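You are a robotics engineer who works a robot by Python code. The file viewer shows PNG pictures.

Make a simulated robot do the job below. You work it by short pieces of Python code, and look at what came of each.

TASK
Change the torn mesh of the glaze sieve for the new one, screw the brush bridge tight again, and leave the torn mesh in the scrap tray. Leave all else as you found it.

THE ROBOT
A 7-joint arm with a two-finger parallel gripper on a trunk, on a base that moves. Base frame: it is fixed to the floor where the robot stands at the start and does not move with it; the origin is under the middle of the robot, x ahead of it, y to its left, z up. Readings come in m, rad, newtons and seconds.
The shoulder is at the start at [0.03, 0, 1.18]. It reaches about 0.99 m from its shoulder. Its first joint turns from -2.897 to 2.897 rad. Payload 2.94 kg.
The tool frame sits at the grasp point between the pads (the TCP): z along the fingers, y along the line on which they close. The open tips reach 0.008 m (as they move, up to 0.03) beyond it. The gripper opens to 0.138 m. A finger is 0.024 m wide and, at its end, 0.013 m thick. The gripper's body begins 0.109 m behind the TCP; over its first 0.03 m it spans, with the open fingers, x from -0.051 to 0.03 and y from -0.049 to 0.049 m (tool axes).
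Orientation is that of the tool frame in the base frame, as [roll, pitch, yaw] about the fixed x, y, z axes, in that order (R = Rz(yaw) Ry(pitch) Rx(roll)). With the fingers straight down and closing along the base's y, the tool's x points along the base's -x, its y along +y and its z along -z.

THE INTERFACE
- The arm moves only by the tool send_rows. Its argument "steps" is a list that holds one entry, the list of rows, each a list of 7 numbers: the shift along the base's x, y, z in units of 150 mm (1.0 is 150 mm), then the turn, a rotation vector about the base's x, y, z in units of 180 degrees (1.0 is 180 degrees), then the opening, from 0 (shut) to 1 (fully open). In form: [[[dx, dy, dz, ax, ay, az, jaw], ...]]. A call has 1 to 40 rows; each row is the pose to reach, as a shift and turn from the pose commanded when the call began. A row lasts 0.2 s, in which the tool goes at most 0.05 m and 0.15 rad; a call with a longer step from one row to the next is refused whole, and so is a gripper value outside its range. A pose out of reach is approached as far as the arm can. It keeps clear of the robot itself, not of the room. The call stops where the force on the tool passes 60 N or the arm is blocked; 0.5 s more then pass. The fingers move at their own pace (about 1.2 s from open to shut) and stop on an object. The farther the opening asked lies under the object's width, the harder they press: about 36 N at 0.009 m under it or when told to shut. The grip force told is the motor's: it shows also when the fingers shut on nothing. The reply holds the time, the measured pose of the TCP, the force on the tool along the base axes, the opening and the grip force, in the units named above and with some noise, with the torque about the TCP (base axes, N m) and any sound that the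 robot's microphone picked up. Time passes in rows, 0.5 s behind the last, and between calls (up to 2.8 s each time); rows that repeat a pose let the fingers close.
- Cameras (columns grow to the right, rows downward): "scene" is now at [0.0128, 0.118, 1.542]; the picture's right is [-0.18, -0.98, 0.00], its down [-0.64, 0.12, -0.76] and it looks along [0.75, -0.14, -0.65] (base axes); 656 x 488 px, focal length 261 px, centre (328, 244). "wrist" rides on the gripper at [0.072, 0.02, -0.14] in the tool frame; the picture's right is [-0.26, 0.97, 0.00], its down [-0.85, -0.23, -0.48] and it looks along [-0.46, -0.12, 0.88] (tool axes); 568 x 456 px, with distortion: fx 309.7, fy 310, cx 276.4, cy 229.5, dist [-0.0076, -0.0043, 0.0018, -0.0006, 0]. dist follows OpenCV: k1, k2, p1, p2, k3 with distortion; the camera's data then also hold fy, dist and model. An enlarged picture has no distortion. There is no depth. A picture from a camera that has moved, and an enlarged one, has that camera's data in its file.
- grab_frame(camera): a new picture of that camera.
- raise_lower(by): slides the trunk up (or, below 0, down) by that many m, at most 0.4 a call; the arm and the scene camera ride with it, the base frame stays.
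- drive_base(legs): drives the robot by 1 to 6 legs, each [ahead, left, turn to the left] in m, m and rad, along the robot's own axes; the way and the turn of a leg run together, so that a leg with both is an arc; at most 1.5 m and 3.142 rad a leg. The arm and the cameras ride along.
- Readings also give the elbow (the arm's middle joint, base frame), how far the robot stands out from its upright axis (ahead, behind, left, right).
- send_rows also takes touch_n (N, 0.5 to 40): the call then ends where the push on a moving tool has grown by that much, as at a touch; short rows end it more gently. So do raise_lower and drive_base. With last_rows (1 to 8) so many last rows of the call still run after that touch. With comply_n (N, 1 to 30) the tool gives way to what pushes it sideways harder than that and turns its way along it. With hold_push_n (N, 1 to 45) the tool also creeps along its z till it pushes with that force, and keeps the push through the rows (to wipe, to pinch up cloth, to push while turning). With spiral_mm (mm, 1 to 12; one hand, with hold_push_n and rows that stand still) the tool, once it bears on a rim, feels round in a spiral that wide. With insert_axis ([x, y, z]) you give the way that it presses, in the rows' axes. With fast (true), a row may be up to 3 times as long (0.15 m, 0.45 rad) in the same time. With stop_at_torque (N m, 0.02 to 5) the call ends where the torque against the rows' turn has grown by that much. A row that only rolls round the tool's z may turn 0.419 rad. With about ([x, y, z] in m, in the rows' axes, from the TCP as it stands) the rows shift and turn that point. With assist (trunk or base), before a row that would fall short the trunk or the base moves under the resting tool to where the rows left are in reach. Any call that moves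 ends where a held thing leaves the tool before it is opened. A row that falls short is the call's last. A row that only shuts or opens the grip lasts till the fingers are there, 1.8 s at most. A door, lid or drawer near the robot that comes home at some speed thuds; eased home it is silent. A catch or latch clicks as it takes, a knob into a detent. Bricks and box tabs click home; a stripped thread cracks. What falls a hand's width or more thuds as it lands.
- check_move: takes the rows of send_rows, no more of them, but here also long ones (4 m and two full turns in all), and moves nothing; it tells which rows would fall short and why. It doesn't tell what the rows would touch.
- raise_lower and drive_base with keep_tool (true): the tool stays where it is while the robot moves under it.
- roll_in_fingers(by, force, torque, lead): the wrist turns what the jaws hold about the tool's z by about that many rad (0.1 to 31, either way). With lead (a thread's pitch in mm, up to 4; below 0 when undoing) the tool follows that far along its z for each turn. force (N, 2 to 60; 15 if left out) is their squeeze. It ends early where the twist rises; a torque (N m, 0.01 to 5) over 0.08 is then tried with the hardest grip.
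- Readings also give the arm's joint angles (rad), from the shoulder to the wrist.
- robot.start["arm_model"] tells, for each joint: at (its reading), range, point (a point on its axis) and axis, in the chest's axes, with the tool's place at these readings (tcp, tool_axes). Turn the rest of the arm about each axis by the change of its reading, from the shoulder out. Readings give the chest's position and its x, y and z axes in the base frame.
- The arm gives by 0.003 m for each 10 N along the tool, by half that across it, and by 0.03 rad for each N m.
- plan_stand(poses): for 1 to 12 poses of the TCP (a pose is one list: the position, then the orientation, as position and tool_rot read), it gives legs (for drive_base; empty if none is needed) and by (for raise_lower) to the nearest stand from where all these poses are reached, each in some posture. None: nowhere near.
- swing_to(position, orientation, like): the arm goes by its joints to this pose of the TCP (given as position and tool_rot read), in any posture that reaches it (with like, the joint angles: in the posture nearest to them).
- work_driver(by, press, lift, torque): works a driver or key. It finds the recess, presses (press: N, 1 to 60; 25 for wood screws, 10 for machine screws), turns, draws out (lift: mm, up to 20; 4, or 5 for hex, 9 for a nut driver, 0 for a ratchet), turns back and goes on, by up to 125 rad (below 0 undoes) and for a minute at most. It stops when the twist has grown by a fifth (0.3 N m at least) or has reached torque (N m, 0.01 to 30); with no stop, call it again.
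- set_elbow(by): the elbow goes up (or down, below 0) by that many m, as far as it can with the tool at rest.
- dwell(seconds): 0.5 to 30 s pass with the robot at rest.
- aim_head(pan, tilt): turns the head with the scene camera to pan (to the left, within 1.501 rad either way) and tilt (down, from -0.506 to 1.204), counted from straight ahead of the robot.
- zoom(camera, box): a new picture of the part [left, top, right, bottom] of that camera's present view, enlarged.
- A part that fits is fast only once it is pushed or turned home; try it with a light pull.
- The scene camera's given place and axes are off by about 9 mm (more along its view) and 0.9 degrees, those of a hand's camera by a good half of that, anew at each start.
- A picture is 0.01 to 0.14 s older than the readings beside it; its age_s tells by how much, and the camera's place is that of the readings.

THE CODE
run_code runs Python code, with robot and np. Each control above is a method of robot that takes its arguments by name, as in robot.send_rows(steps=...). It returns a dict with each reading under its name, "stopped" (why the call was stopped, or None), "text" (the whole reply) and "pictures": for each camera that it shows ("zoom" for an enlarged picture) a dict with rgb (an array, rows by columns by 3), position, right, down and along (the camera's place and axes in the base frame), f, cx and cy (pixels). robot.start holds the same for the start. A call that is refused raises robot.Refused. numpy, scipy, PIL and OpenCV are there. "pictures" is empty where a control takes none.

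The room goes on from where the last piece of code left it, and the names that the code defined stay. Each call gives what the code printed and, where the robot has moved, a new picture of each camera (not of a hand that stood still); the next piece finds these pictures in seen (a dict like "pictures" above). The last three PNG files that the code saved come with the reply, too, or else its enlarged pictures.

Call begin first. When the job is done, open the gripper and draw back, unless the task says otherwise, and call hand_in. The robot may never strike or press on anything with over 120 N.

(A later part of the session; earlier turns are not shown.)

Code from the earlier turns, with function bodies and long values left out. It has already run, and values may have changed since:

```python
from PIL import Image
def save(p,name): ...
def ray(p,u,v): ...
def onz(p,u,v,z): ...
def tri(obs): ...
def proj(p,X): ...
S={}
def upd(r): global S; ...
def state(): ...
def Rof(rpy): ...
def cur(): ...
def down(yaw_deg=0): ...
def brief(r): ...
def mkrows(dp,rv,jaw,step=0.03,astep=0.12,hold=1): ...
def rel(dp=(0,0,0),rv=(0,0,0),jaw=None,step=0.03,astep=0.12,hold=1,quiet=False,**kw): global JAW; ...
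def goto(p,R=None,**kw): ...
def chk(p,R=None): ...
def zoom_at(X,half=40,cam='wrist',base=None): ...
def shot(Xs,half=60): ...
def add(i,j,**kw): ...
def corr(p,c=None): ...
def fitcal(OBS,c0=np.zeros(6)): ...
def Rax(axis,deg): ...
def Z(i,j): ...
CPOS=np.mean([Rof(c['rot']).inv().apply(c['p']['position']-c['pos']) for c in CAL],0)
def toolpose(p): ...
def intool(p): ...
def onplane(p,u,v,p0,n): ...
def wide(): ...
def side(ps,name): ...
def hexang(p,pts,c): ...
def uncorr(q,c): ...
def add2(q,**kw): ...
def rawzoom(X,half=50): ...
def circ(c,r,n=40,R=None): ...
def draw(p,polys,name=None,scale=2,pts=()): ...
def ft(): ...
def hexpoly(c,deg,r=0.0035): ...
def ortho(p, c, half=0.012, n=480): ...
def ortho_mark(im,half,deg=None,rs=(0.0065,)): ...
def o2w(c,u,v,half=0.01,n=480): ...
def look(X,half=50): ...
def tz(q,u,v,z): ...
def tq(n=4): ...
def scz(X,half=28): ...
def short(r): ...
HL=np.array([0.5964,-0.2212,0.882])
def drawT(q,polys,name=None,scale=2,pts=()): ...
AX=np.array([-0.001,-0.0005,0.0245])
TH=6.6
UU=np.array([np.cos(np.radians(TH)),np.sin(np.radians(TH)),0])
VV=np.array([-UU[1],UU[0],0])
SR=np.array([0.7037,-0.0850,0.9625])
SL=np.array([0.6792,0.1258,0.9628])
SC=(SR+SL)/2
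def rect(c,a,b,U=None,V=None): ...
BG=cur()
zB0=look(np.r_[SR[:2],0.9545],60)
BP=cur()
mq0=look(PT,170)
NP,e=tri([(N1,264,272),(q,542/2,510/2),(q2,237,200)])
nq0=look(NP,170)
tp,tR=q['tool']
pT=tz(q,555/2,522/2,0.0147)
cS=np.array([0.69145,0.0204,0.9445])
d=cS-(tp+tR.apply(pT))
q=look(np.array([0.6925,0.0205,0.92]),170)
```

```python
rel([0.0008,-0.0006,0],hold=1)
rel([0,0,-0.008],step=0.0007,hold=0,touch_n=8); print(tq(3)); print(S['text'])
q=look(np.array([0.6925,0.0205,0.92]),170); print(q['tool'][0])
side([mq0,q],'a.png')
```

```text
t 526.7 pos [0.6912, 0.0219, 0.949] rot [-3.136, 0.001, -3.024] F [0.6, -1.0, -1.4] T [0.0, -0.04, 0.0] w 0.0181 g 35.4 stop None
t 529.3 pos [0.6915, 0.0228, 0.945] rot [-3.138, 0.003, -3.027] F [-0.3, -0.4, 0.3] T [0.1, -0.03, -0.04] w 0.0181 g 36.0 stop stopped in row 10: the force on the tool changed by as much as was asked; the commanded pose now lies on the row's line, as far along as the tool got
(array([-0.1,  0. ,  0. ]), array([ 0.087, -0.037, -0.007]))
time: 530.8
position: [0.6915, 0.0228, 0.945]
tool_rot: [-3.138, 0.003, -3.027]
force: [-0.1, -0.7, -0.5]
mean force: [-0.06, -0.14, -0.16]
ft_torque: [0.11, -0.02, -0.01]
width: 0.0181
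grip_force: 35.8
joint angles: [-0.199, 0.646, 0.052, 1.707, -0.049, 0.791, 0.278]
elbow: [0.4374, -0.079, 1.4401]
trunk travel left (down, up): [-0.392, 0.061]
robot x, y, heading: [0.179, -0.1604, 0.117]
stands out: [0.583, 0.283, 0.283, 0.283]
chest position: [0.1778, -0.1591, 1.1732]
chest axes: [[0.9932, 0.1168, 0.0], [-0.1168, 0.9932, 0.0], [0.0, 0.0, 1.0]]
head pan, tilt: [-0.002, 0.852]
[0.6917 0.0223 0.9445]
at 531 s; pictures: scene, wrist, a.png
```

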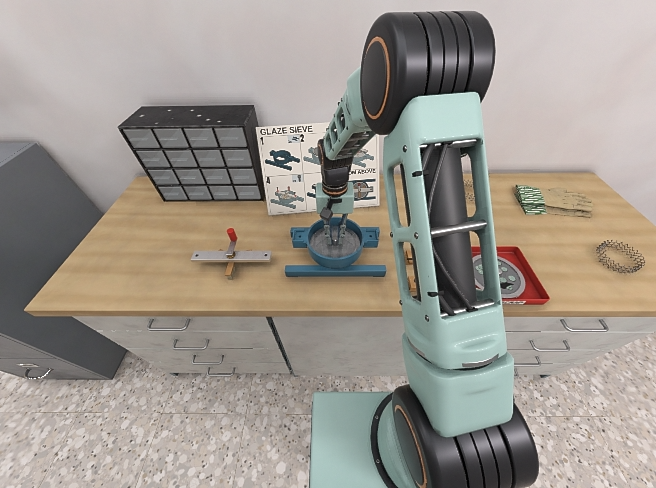

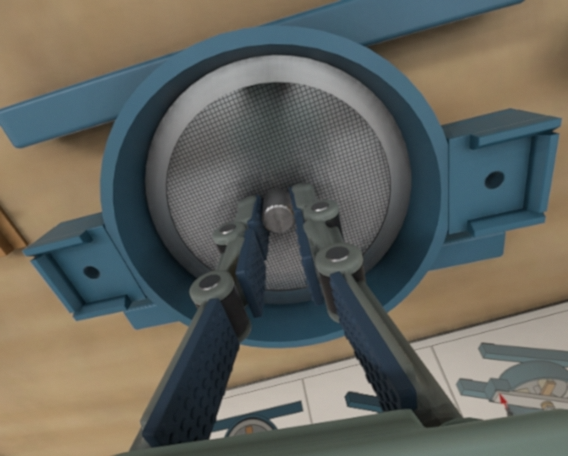

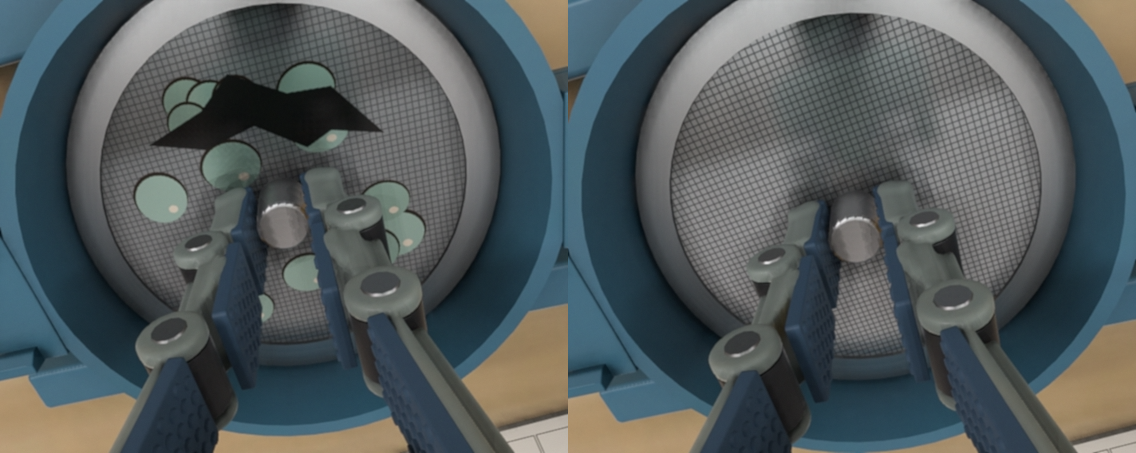

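```python
r=rel(hold=8,hold_push_n=15); print(r['text'])
qa=look(np.array([0.6925,0.0205,0.92]),170)
for i in range(7):
    rel([0,0,0.001],hold=1,quiet=True); print(S['position'],tq(1))
qb=look(np.array([0.6925,0.0205,0.92]),170)
side([qa,qb],'a.png')
```

```text
t 532.8 pos [0.6913, 0.0228, 0.945] rot [-3.14, 0.006, -3.028] F [0.0, -1.0, 11.6] T [0.0, 0.07, -0.04] w 0.0181 g 35.3 stop None
time: 532.8
position: [0.6913, 0.0228, 0.945]
tool_rot: [-3.14, 0.006, -3.028]
force: [0.0, -1.0, 11.6]
mean force: [0.28, -0.36, 11.91]
ft_torque: [0.0, 0.07, -0.04]
width: 0.0181
grip_force: 35.3
joint angles: [-0.201, 0.646, 0.052, 1.707, -0.051, 0.787, 0.279]
elbow: [0.4374, -0.079, 1.4401]
joints allow a turn about the tool's z of: [3.491, -4.014]
trunk travel left (down, up): [-0.392, 0.061]
robot x, y, heading: [0.179, -0.1604, 0.117]
stands out: [0.583, 0.283, 0.283, 0.283]
chest position: [0.1775, -0.16, 1.1726]
chest axes: [[0.9932, 0.1168, 0.001], [-0.1168, 0.9932, 0.0003], [-0.001, -0.0004, 1.0]]
head pan, tilt: [-0.002, 0.852]
[0.6913, 0.0228, 0.945] (array([-1.6, -1. , 12.2]), array([ 0.07, -0.01, -0.04]))
[0.6914, 0.0228, 0.945] (array([0.7, 0. , 9.9]), array([-0.01,  0.02, -0.01]))
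[0.6914, 0.0228, 0.945] (array([-0.7, -0.2,  5.9]), array([ 0.03, -0.01,  0.  ]))
[0.6914, 0.0228, 0.945] (array([-0.6, -0.2,  6. ]), array([ 0.03,  0.01, -0.06]))
[0.6914, 0.0228, 0.945] (array([-0.9, -0.3,  3.3]), array([ 0.07, -0.02, -0.07]))
[0.6913, 0.0227, 0.945] (array([ 2.4, -0. ,  2.6]), array([ 0.07, -0.03, -0.06]))
[0.6912, 0.0227, 0.945] (array([ 1. , -0.1,  0.1]), array([ 0.05, -0.07, -0.05]))
at 540 s; pictures: scene, wrist, a.png
```

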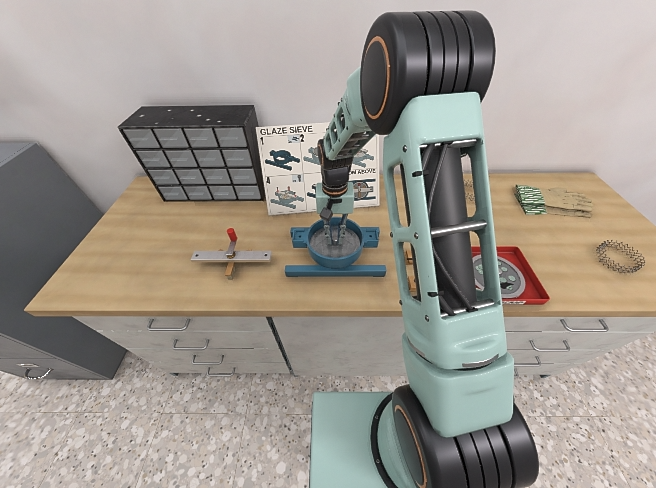

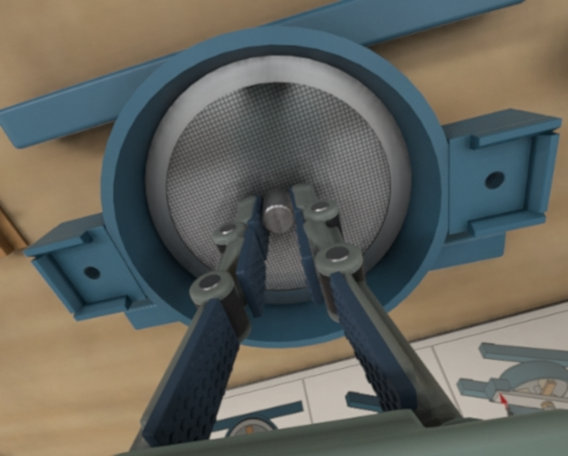

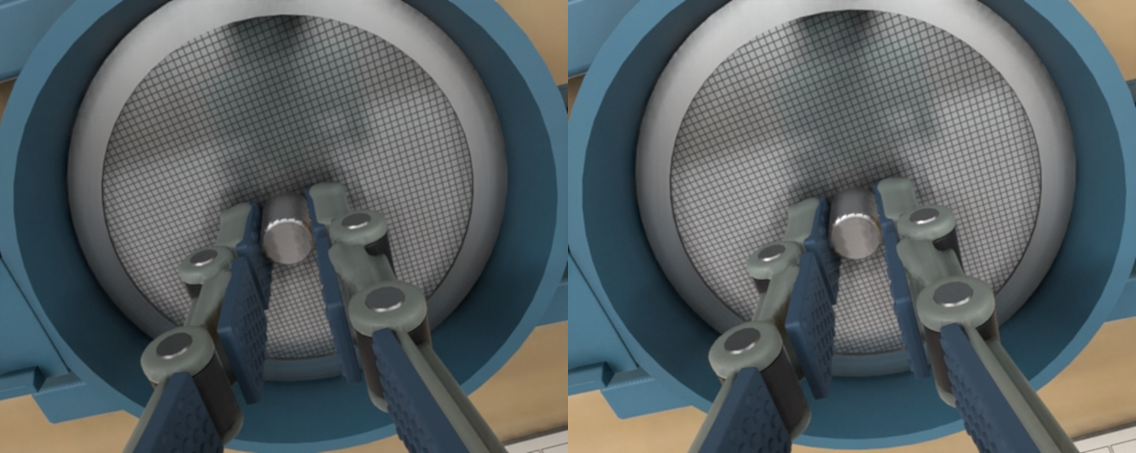

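```python
for i in range(5):
    rel([0,0,0.001],hold=1,quiet=True); f=tq(1); print(S['position'],f)
    if f[0][2]<-5: break
rel([0,0,-0.009],step=0.0007,hold=0,touch_n=8); print(tq(2)); print(S['position'])
```

```text
[0.6915, 0.023, 0.9454] (array([ 1.2, -1.5, -1.9]), array([-0.06, -0.06,  0.04]))
[0.692, 0.0224, 0.9464] (array([ 0.8, -0.6, -1.6]), array([-0.04, -0.03, -0.04]))
[0.6918, 0.0221, 0.9467] (array([ 1.8, -0.8, -1.6]), array([-0.03, -0.07, -0.07]))
[0.6925, 0.0232, 0.9495] (array([ 1.2, -1.4, -1.5]), array([-0.07, -0.09,  0.05]))
[0.6919, 0.0229, 0.9511] (array([ 0.8, -0.6, -2.5]), array([ 0.  , -0.1 , -0.05]))
t 548.4 pos [0.6926, 0.0244, 0.9441] rot [-3.137, 0.001, -3.025] F [0.3, -0.4, -0.5] T [0.02, -0.05, 0.0] w 0.0181 g 36.0 stop stopped in row 13: the force on the tool changed by as much as was asked; the commanded pose now lies on the row's line, as far along as the tool got
(array([ 0.1, -0.4,  0.1]), array([ 0.04 , -0.005,  0.03 ]))
[0.6926, 0.0244, 0.9441]
at 549 s; pictures: scene, wrist
```

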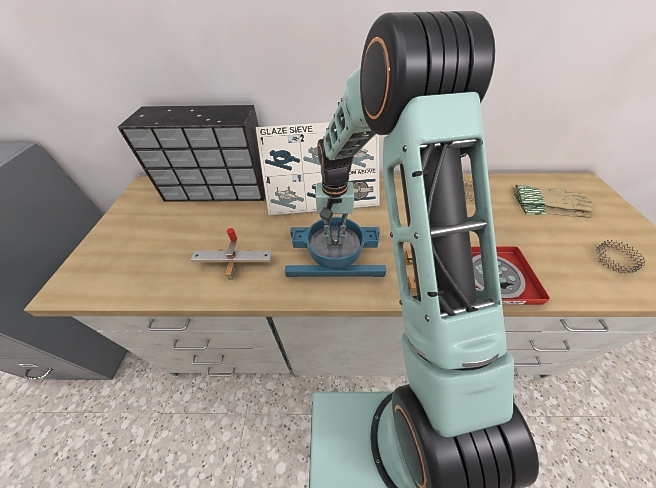

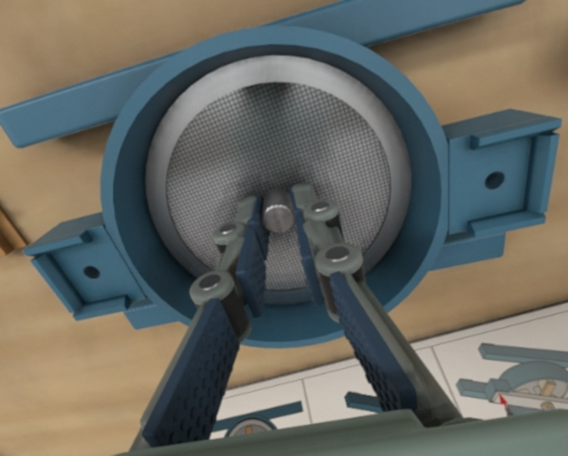

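```python
rel(jaw=0.24,hold=1)
rel([0,0,0.045],step=0.015); state()
q=look(np.array([0.6925,0.0205,0.92]),150); 
draw(q,[circ(np.r_[cS[:2],0.931],0.009),circ(np.r_[cS[:2],0.912],0.077,80)],'a.png')
goto([0.68,0.06,1.06],jaw=0.38)
print(BP[0],BP[1].as_euler('xyz'))
goto([BP[0][0],BP[0][1],1.05],down(TH+90))
goto([BP[0][0],BP[0][1],0.95],down(TH+90),step=0.015,touch_n=4); state()
q=look(np.r_[BP[0][:2],0.90],110); tp,tR=q['tool']; print(tp,S['position'],S['width'])
BC2=np.r_[BP[0][:2],0.8995]+0.027*VV
draw(q,[rect(BC2,0.018,0.12),rect(np.r_[tp[:2],0.8995]+0.0325*UU,0.0065,0.012),rect(np.r_[tp[:2],0.8995]-0.0325*UU,0.0065,0.012)],'b.png')
```

```text
t 550.1 pos [0.6926, 0.0244, 0.9441] rot [-3.137, 0.001, -3.025] F [0.0, -0.1, -0.6] T [-0.02, 0.02, 0.01] w 0.0328 g 0.0 stop None
t 551.1 pos [0.6915, 0.0224, 0.9911] rot [-3.137, 0.001, -3.025] F [-0.4, 0.6, -0.4] T [-0.04, 0.01, 0.03] w 0.0328 g 0.0 stop None
t 552.7 pos [0.68, 0.0594, 1.0598] rot [-3.137, 0.001, -3.025] F [-0.1, 0.4, -1.1] T [-0.02, 0.01, -0.01] w 0.0521 g 0.0 stop None
[0.6218 0.3054 0.9253] [-3.14   0.003 -1.461]
t 556.0 pos [0.6221, 0.3055, 1.0488] rot [-3.141, -0.006, -1.459] F [-0.3, -1.0, -0.9] T [-0.04, -0.01, 0.0] w 0.0521 g 0.2 stop None
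t 560.2 pos [0.6218, 0.3057, 0.9502] rot [3.142, 0.004, -1.452] F [0.1, 0.0, -0.2] T [-0.01, 0.05, -0.02] w 0.0521 g 0.1 stop None
[0.6212 0.3044 0.9499] [0.6217, 0.3057, 0.9504] 0.0521
at 561 s; pictures: scene, wrist, a.png, b.png
```

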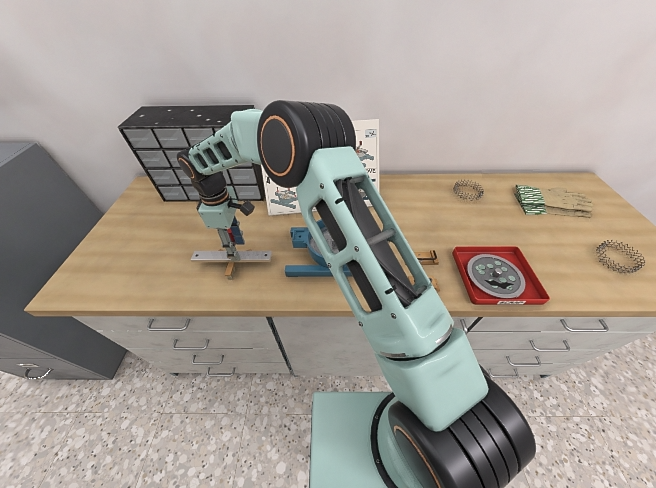

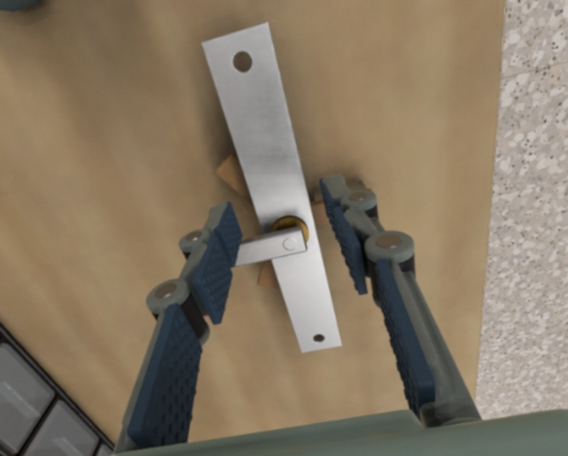

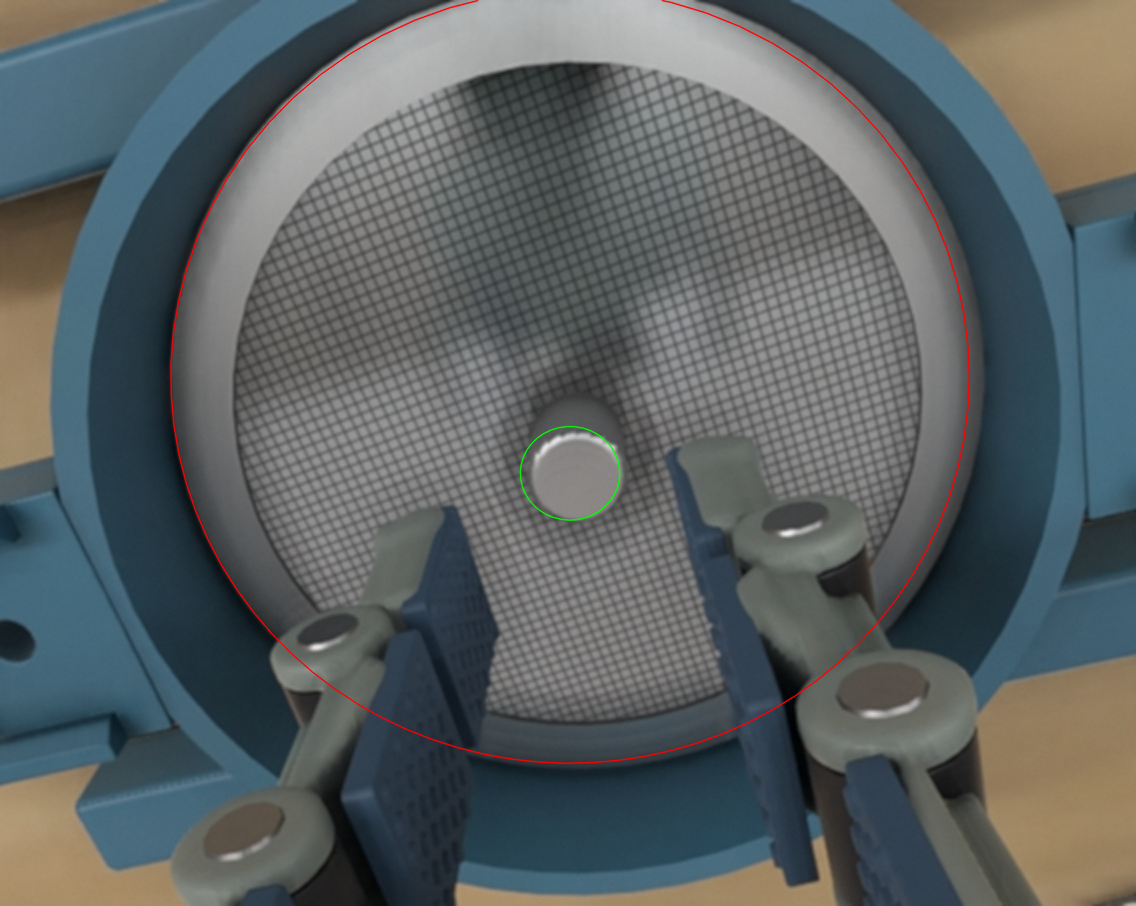

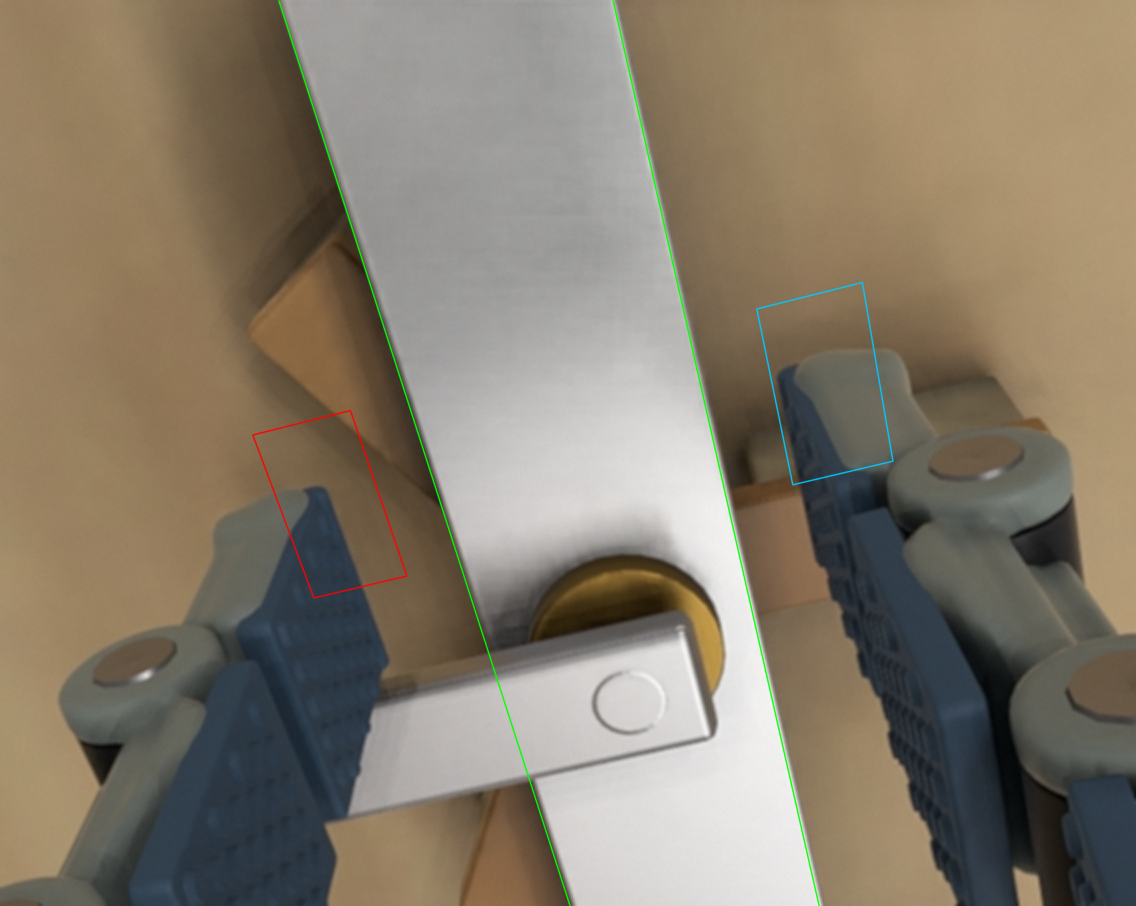

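```python
rel([0.0003,0.0003,-0.025],rv=[0,0,-0.005],step=0.002,touch_n=4)
assert S['position'][2]<0.929
rel(jaw=0.0,hold=1); print(tq(2))
rel([0,0,0.03],step=0.004); print(tq(2))
rel([0,0,0.10],step=0.02)
goto([BG[0][0],BG[0][1],1.055],step=0.02)
goto([BG[0][0],BG[0][1],1.0],step=0.005,touch_n=3); state()
qR=look(np.r_[SR[:2],0.96],75); qL=look(np.r_[SL[:2],0.96],55); tp,tR=qR['tool']; print(tp,S['position'],S['tool_rot'],BG[0],BG[1].as_euler('xyz'))
side([qR,qL],'a.png'); save(scz(SC,55),'b.png')
```

```text
t 563.8 pos [0.6215, 0.3061, 0.9253] rot [-3.14, 0.004, -1.461] F [-0.5, 0.0, 0.0] T [-0.01, 0.04, 0.0] w 0.0521 g 0.0 stop None
t 564.8 pos [0.6213, 0.306, 0.9252] rot [-3.14, 0.004, -1.461] F [-0.2, -0.8, -0.5] T [0.2, 0.0, 0.0] w 0.0361 g 35.8 stop None
(array([-0. , -0.1,  0.3]), array([0.01 , 0.01 , 0.015]))
t 567.6 pos [0.6222, 0.3056, 0.9569] rot [3.141, 0.004, -1.461] F [1.2, -0.5, -3.2] T [-0.09, -0.04, 0.01] w 0.0361 g 35.9 stop None
(array([-0.1,  0. , -4.2]), array([-0.115,  0.005,  0.   ]))
t 570.2 pos [0.6205, 0.3057, 1.0547] rot [3.138, 0.003, -1.461] F [0.3, 0.5, -4.3] T [-0.09, 0.0, -0.03] w 0.0361 g 36.1 stop None
t 574.2 pos [0.6962, -0.0052, 1.0556] rot [3.14, 0.003, -1.461] F [0.1, -0.3, -4.6] T [-0.09, -0.01, -0.03] w 0.0361 g 35.9 stop None
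t 577.0 pos [0.6952, -0.0061, 1.0001] rot [3.138, 0.003, -1.461] F [0.0, 0.4, -5.0] T [-0.12, -0.02, -0.03] w 0.0361 g 35.4 stop None
[ 0.6948 -0.0063  0.9995] [0.6952, -0.0062, 1.0003] [3.138, 0.003, -1.461] [ 0.6949 -0.0056  0.9805] [ 3.141  0.002 -1.46 ]
at 578 s; pictures: scene, wrist, a.png, b.png
```

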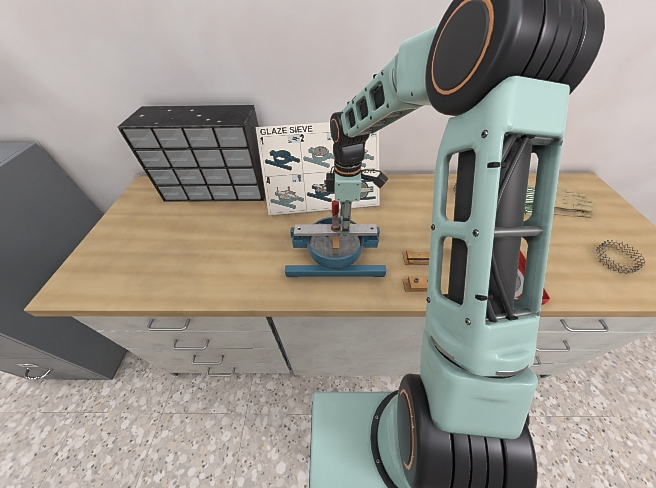

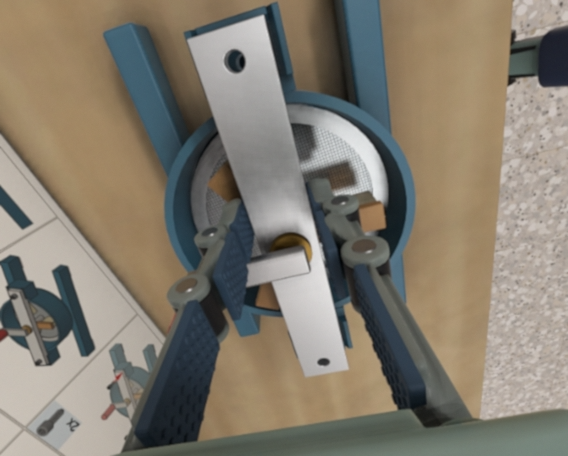

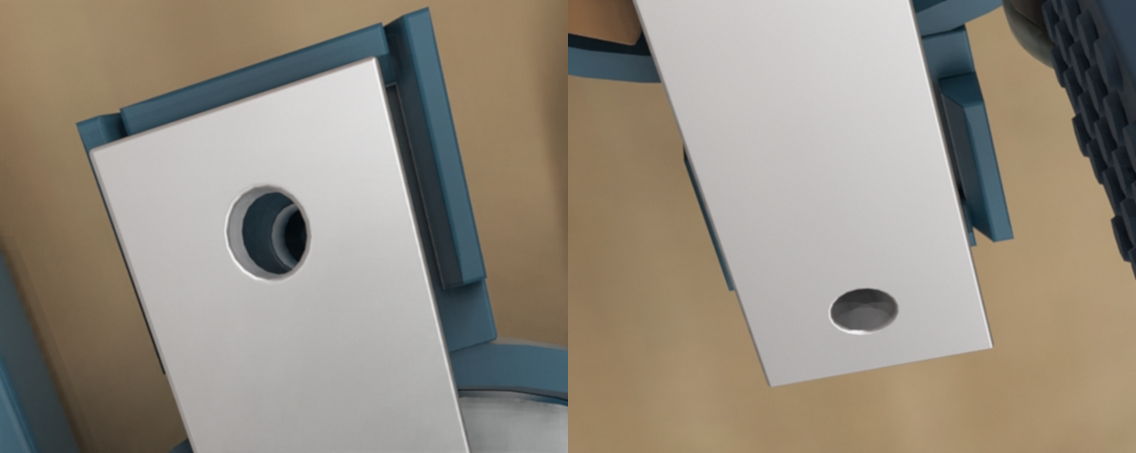

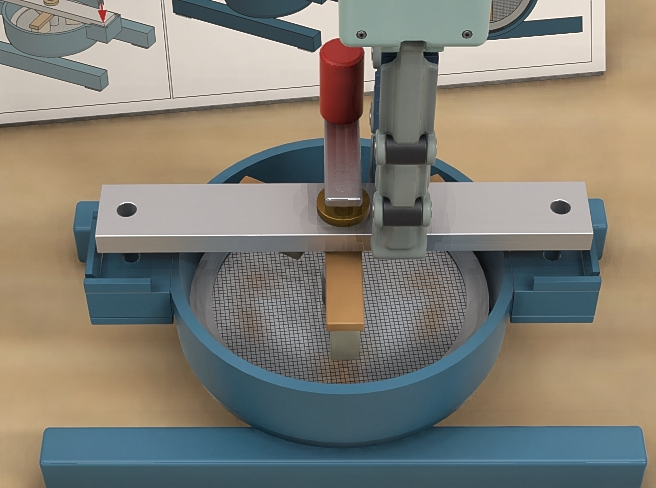

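```python
zb=0.9545+(tp[2]-0.980)
a=onz(qR,268,233,zb); b=onz(qL,296,311,zb); print(a-SR,b-SL,np.linalg.norm(a-b))
print('ref',onz(zB0,294,250,0.9545)-SR)
d=-((a-SR)+(b-SL))/2; d[2]=-0.008
rel(d,step=0.003)
rel([0,0,-0.018],step=0.001,hold=0,touch_n=4); print(tq(2))
qR=look(np.r_[SR[:2],0.9545],60); qL=look(np.r_[SL[:2],0.9545],50); print(qR['tool'][0],S['position'])
side([zB0,qR],'a.png'); save(qL,'c.png'); save(scz(SC,55),'b.png')
```

```text
[0.0008 0.0004 0.0115] [0.0004 0.0021 0.0112] 0.21402176572964152
ref [-0.0005  0.0017 -0.008 ]
t 578.4 pos [0.694, -0.0072, 0.9934] rot [3.14, 0.003, -1.461] F [-0.1, -0.6, -5.0] T [-0.13, 0.01, 0.0] w 0.0361 g 36.0 stop None
t 581.4 pos [0.6949, -0.006, 0.9824] rot [3.14, 0.005, -1.461] F [-0.6, 2.8, -4.2] T [-0.07, 0.01, 0.03] w 0.0361 g 36.3 stop stopped in row 13: the force on the tool changed by as much as was asked; the commanded pose now lies on the row's line, as far along as the tool got
(array([-0.7,  2.5, -3.2]), array([-0.135, -0.02 ,  0.04 ]))
[ 0.6936 -0.006   0.982 ] [0.6949, -0.0061, 0.9825]
at 582 s; pictures: scene, wrist, a.png, c.png, b.png
```

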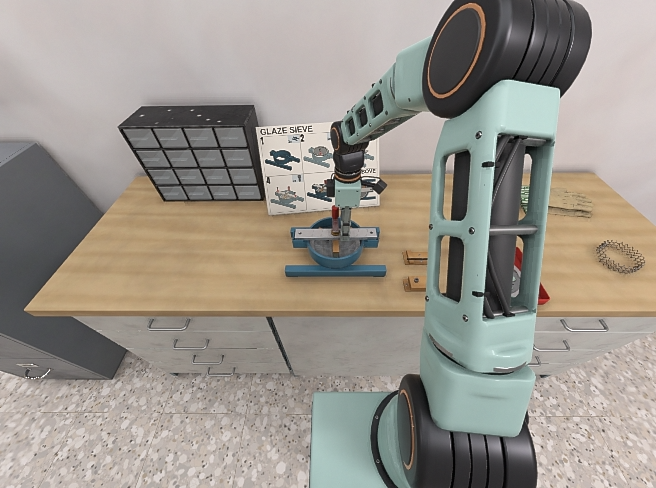

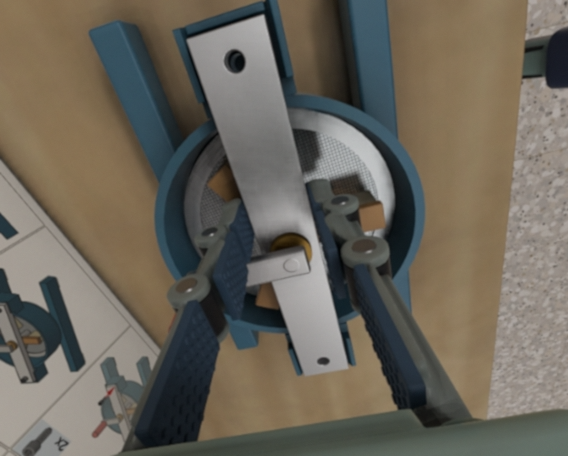

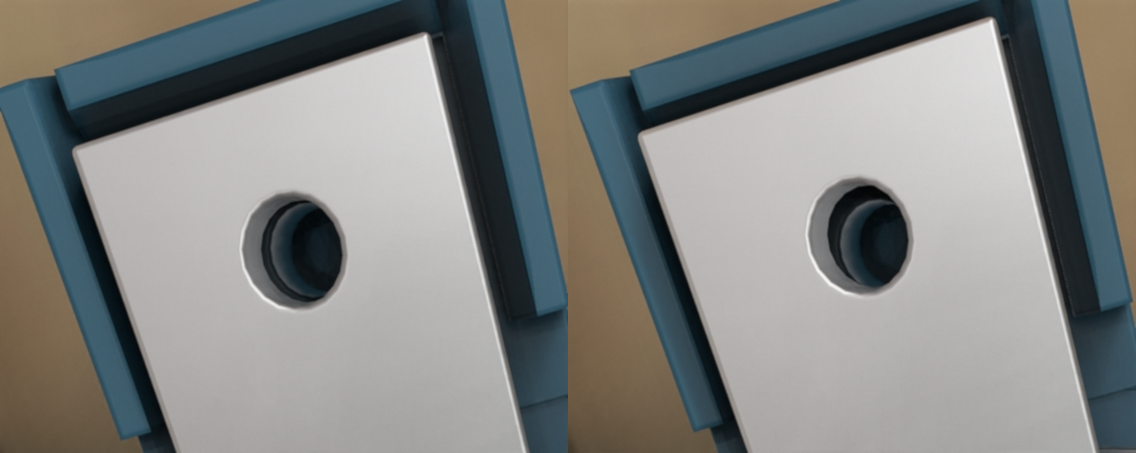

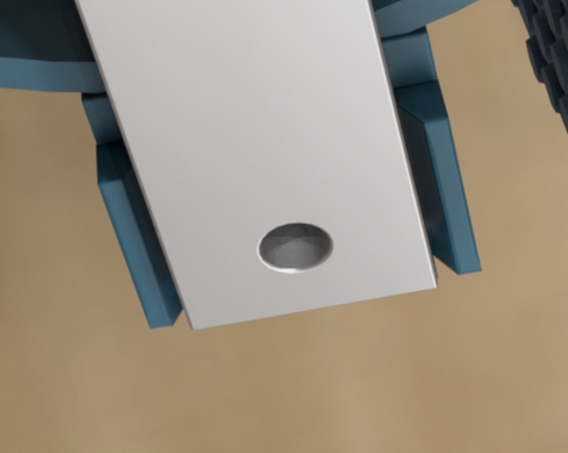

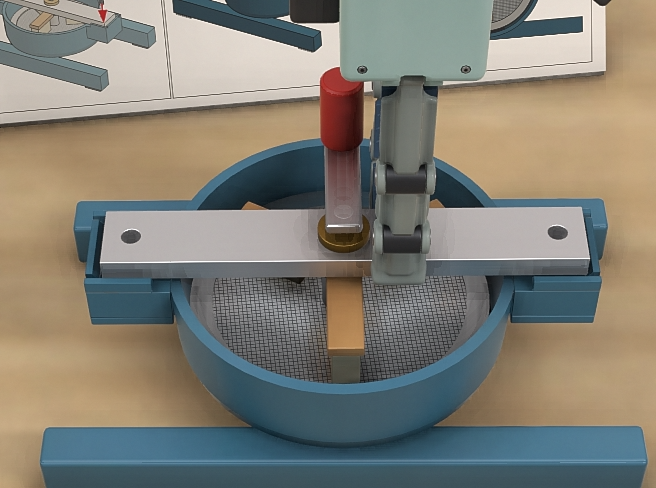

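```python
rel([-0.0002,0.0012,0],hold=1)
rel([0,0,-0.007],step=0.0006,hold=0,touch_n=7); print(tq(2))
qR=look(np.r_[SR[:2],0.9545],60); qL=look(np.r_[SL[:2],0.9545],50); print(qR['tool'][0],S['position'])
side([zB0,qR],'a.png'); save(scz(SC,55),'b.png')
```

```text
t 582.9 pos [0.695, -0.006, 0.9823] rot [3.14, 0.001, -1.461] F [-0.2, 1.9, -3.9] T [-0.16, 0.0, 0.02] w 0.0361 g 36.4 stop None
t 585.8 pos [0.6933, -0.0058, 0.9808] rot [3.14, 0.009, -1.461] F [-1.0, -0.1, -1.6] T [0.16, 0.01, 0.09] w 0.0361 g 35.8 stop stopped in row 12: the force on the tool changed by as much as was asked; the commanded pose now lies on the row's line, as far along as the tool got
(array([-0.2, -0.3, -2.4]), array([0.085, 0.   , 0.04 ]))
[ 0.6927 -0.0049  0.9789] [0.6934, -0.0058, 0.9808]
at 587 s; pictures: scene, wrist, a.png, b.png
```

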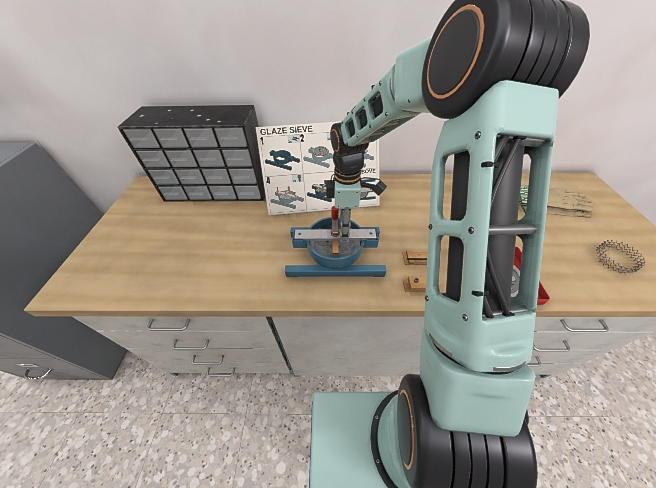

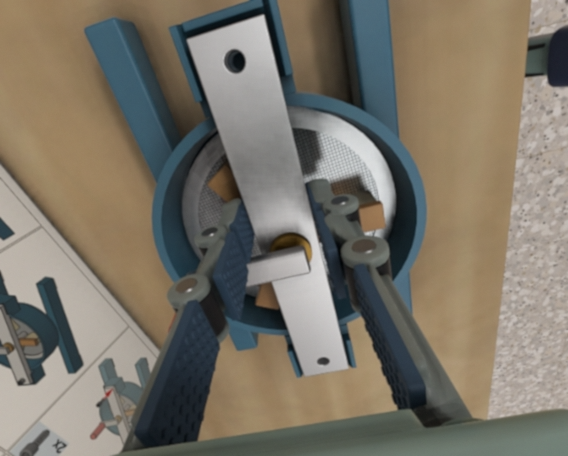

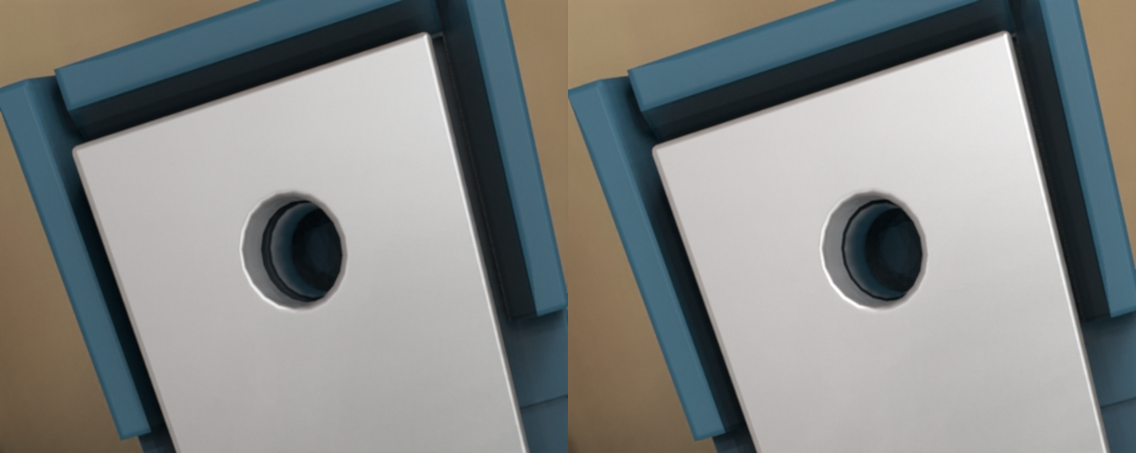

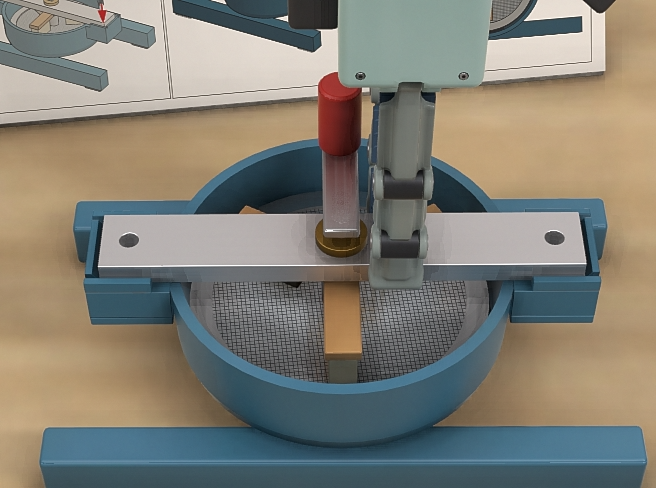

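```python
rel(0.0011*UU,hold=2); 
qR=look(np.r_[SR[:2],0.9545],60); print(tq(1))
side([zB0,qR],'a.png')
```

```text
t 587.4 pos [0.6941, -0.0049, 0.9808] rot [3.138, 0.009, -1.462] F [-1.0, 0.7, -3.0] T [0.06, 0.05, -0.03] w 0.0361 g 35.2 stop None
(array([-1. ,  0.9, -2.9]), array([ 0.07,  0.03, -0.03]))
at 588 s; pictures: scene, wrist, a.png
```

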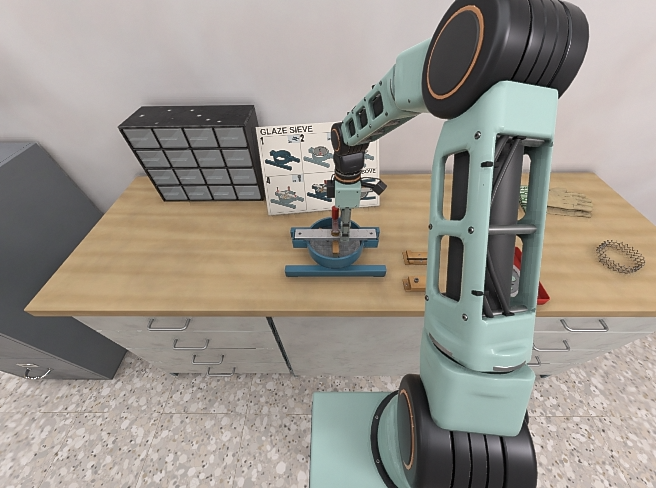

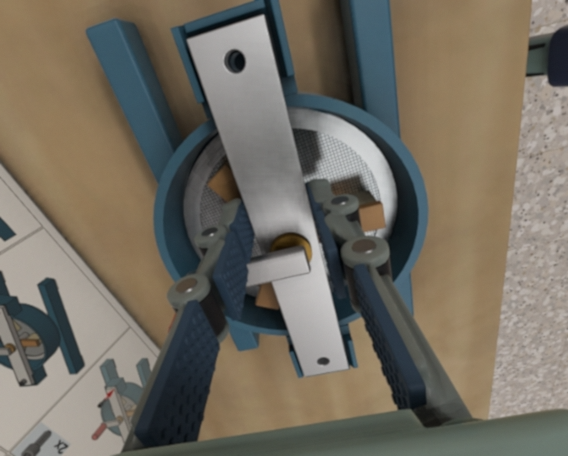

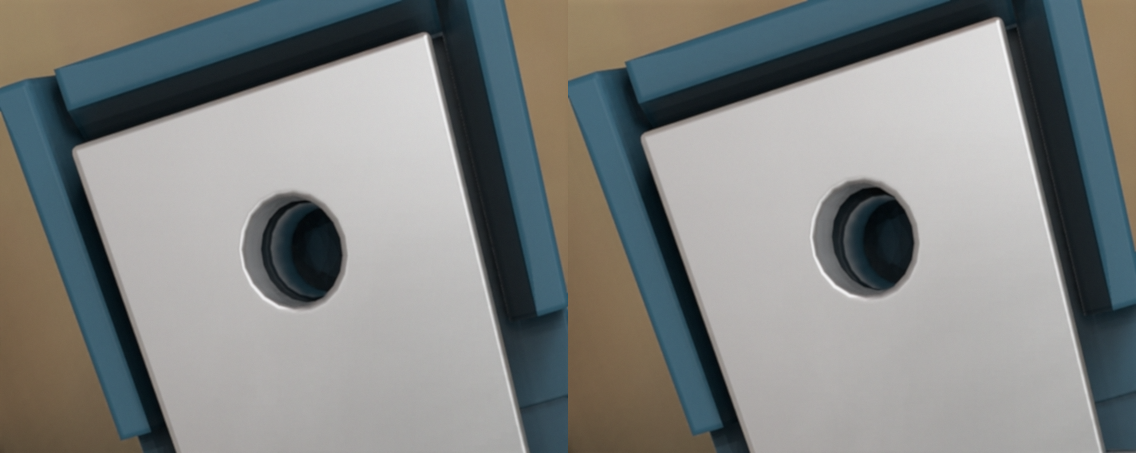

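```python
rel([0,0.0003,-0.0005],hold=1)
rel(jaw=0.36,hold=1)
rel([0,0,0.075],step=0.01,touch_n=5)
def overhole(X,yaw,z=1.06):
    R=down(yaw); off=R.apply(CPOS); goto([X[0]-off[0],X[1]-off[1],z],R,quiet=True); state()
    return look(np.r_[X[:2],0.9545],47)
hR=overhole(SR,TH+90); hL=overhole(SL,TH+90)
side([hR,hL],'a.png')
```

```text
t 588.4 pos [0.694, -0.0049, 0.9808] rot [-3.141, 0.009, -1.462] F [-1.1, 0.1, -0.7] T [-0.02, -0.02, -0.07] w 0.0361 g 35.8 stop None
t 589.2 pos [0.6944, -0.0057, 0.9798] rot [-3.141, 0.009, -1.462] F [-0.5, -0.2, -0.4] T [0.0, 0.01, -0.01] w 0.0492 g 0.0 stop None
t 592.6 pos [0.6948, -0.006, 1.0541] rot [-3.141, 0.009, -1.462] F [0.0, -0.2, 0.0] T [-0.01, -0.02, 0.0] w 0.0495 g 0.1 stop None
at 596 s; pictures: scene, wrist, a.png
```

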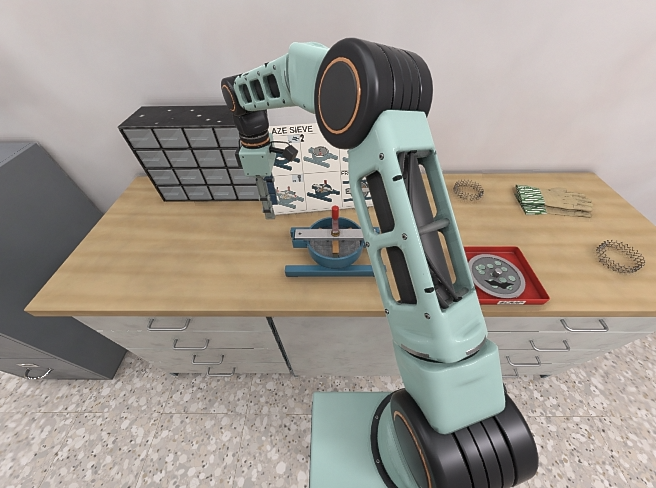

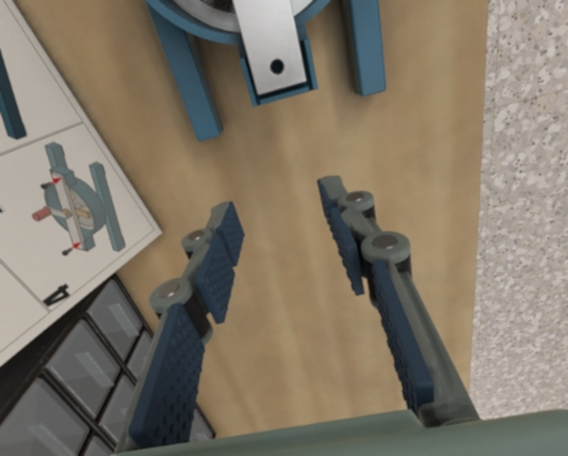

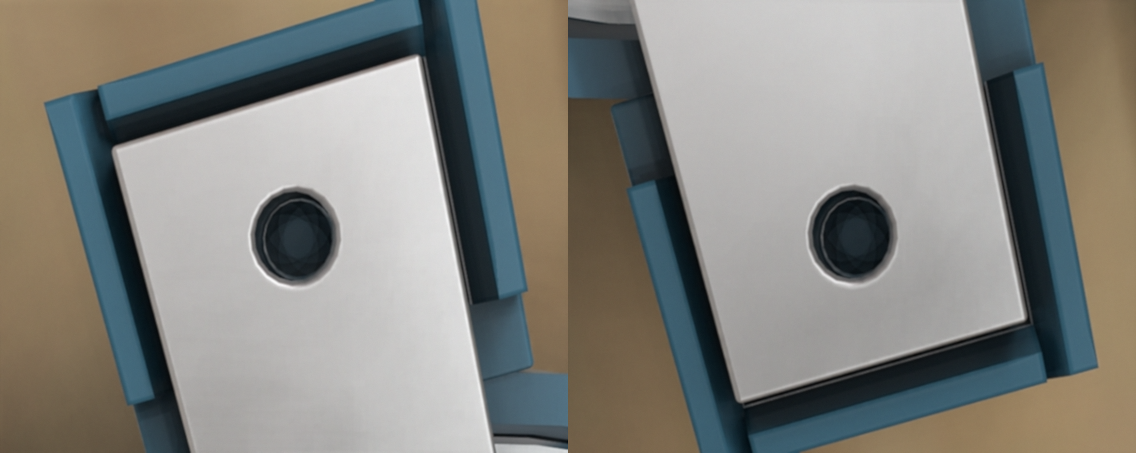

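```python
goto([0.62,0.0,1.08],down(TH+45),jaw=0.17)
goto([HL[0],HL[1],1.03],down(7))
goto([HL[0],HL[1],0.93],down(7)); state()
HT=np.r_[HL[:2],0.890]
q=look(HT,50); tp,tR=q['tool']; print(tp,S['position'])
Image.fromarray(ortho_mark(ortho(q,HT,0.01),0.01)).save('a.png')
```

```text
t 598.7 pos [0.6211, 0.0001, 1.0796] rot [3.14, 0.005, -2.239] F [-0.3, -0.7, -0.5] T [0.01, 0.01, -0.05] w 0.0237 g 0.1 stop None
t 601.0 pos [0.5961, -0.2228, 1.0308] rot [-3.141, -0.005, -3.02] F [-0.8, -0.6, 0.7] T [-0.01, 0.0, -0.01] w 0.0237 g 0.1 stop None
t 602.3 pos [0.5963, -0.2192, 0.9268] rot [3.139, 0.0, -3.017] F [-0.2, -0.3, 0.0] T [-0.02, 0.02, -0.01] w 0.0237 g 0.0 stop None
[ 0.5955 -0.2189  0.9273] [0.5966, -0.2192, 0.9271]
at 603 s; pictures: scene, wrist, a.png
```

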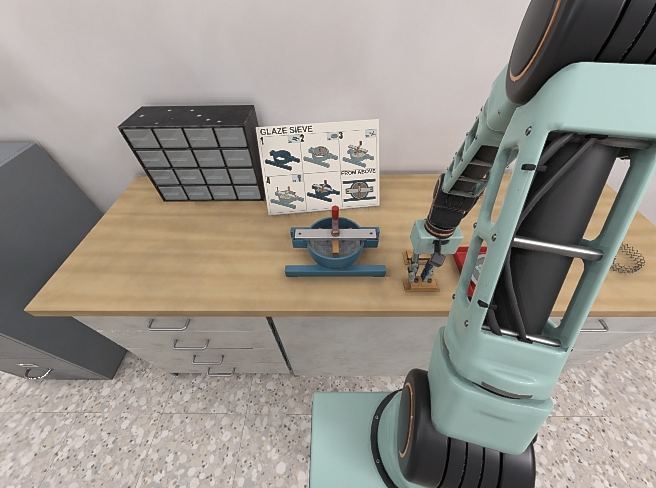

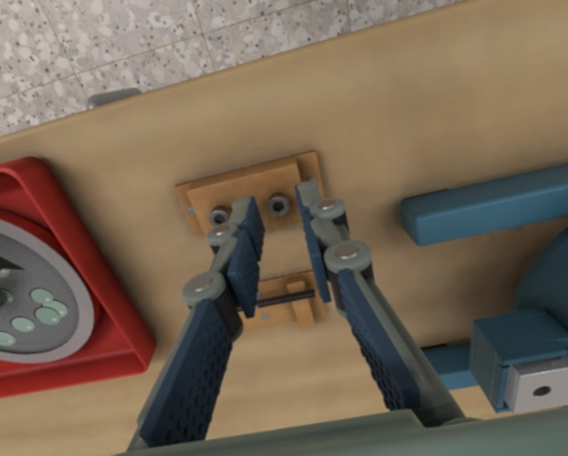

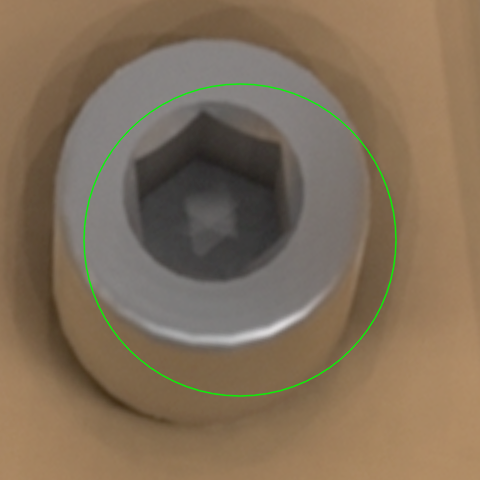

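```python
c=o2w(HT,213,191); d=c-(tp+tR.apply(AX)); d[2]=0.9148-0.9272; print(d)
rel(d,step=0.002,touch_n=4)
rel(jaw=0.0,hold=1); print(tq(1))
rel([0,0,0.025],step=0.003,touch_n=6)
rel([0,0,0.12])
goto([SL[0]-0.03,SL[1]-0.1,1.08],down(TH))
goto([SL[0],SL[1],1.06],down(TH))
goto([SL[0],SL[1],1.015],down(TH)); state()
ZB=0.9545
q=look(np.r_[SL[:2],ZB+0.01],50); tp,tR=q['tool']; print(tp,S['position'],S['tool_rot'])
drawT(q,[circ(AX,0.0065),circ(AX+[0,0,0.0235],0.0038),circ(np.r_[AX[:2],(tp[2]+S['position'][2])/2-ZB],0.0048)],'a.png')
```

```text
[ 0.0019 -0.0008 -0.0124]
t 604.6 pos [0.5979, -0.2217, 0.9169] rot [3.139, 0.0, -3.017] F [-0.2, -0.9, -0.1] T [0.03, -0.01, -0.03] w 0.0237 g 0.1 stop None
t 605.6 pos [0.5979, -0.2216, 0.9169] rot [3.139, 0.0, -3.017] F [-0.3, 0.3, 0.3] T [0.0, 0.01, -0.01] w 0.0115 g 35.9 stop None
(array([ 0.4, -0. , -0. ]), array([ 0.02, -0.01,  0.03]))
t 608.3 pos [0.5978, -0.2198, 0.9397] rot [3.139, 0.0, -3.017] F [0.2, 0.0, 0.3] T [-0.04, 0.0, 0.0] w 0.0115 g 35.8 stop None
t 609.7 pos [0.5981, -0.2188, 1.0618] rot [3.139, -0.002, -3.017] F [-0.3, -0.5, 0.1] T [0.04, 0.04, 0.02] w 0.0115 g 35.8 stop None
t 612.0 pos [0.649, 0.0244, 1.0788] rot [-3.139, 0.003, -3.029] F [-0.4, -0.9, -0.8] T [0.03, 0.01, 0.02] w 0.0115 g 36.4 stop None
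t 613.4 pos [0.6806, 0.129, 1.0612] rot [3.14, -0.002, -3.027] F [0.4, 0.4, 0.5] T [0.01, -0.01, -0.02] w 0.0115 g 35.7 stop None
t 614.1 pos [0.678, 0.1234, 1.0114] rot [3.141, -0.002, -3.029] F [0.4, 0.4, 0.2] T [0.0, 0.0, -0.01] w 0.0115 g 35.6 stop None
[0.6785 0.1236 1.0124] [0.6778, 0.1238, 1.0116] [3.141, -0.002, -3.027]
at 615 s; pictures: scene, wrist, a.png
```

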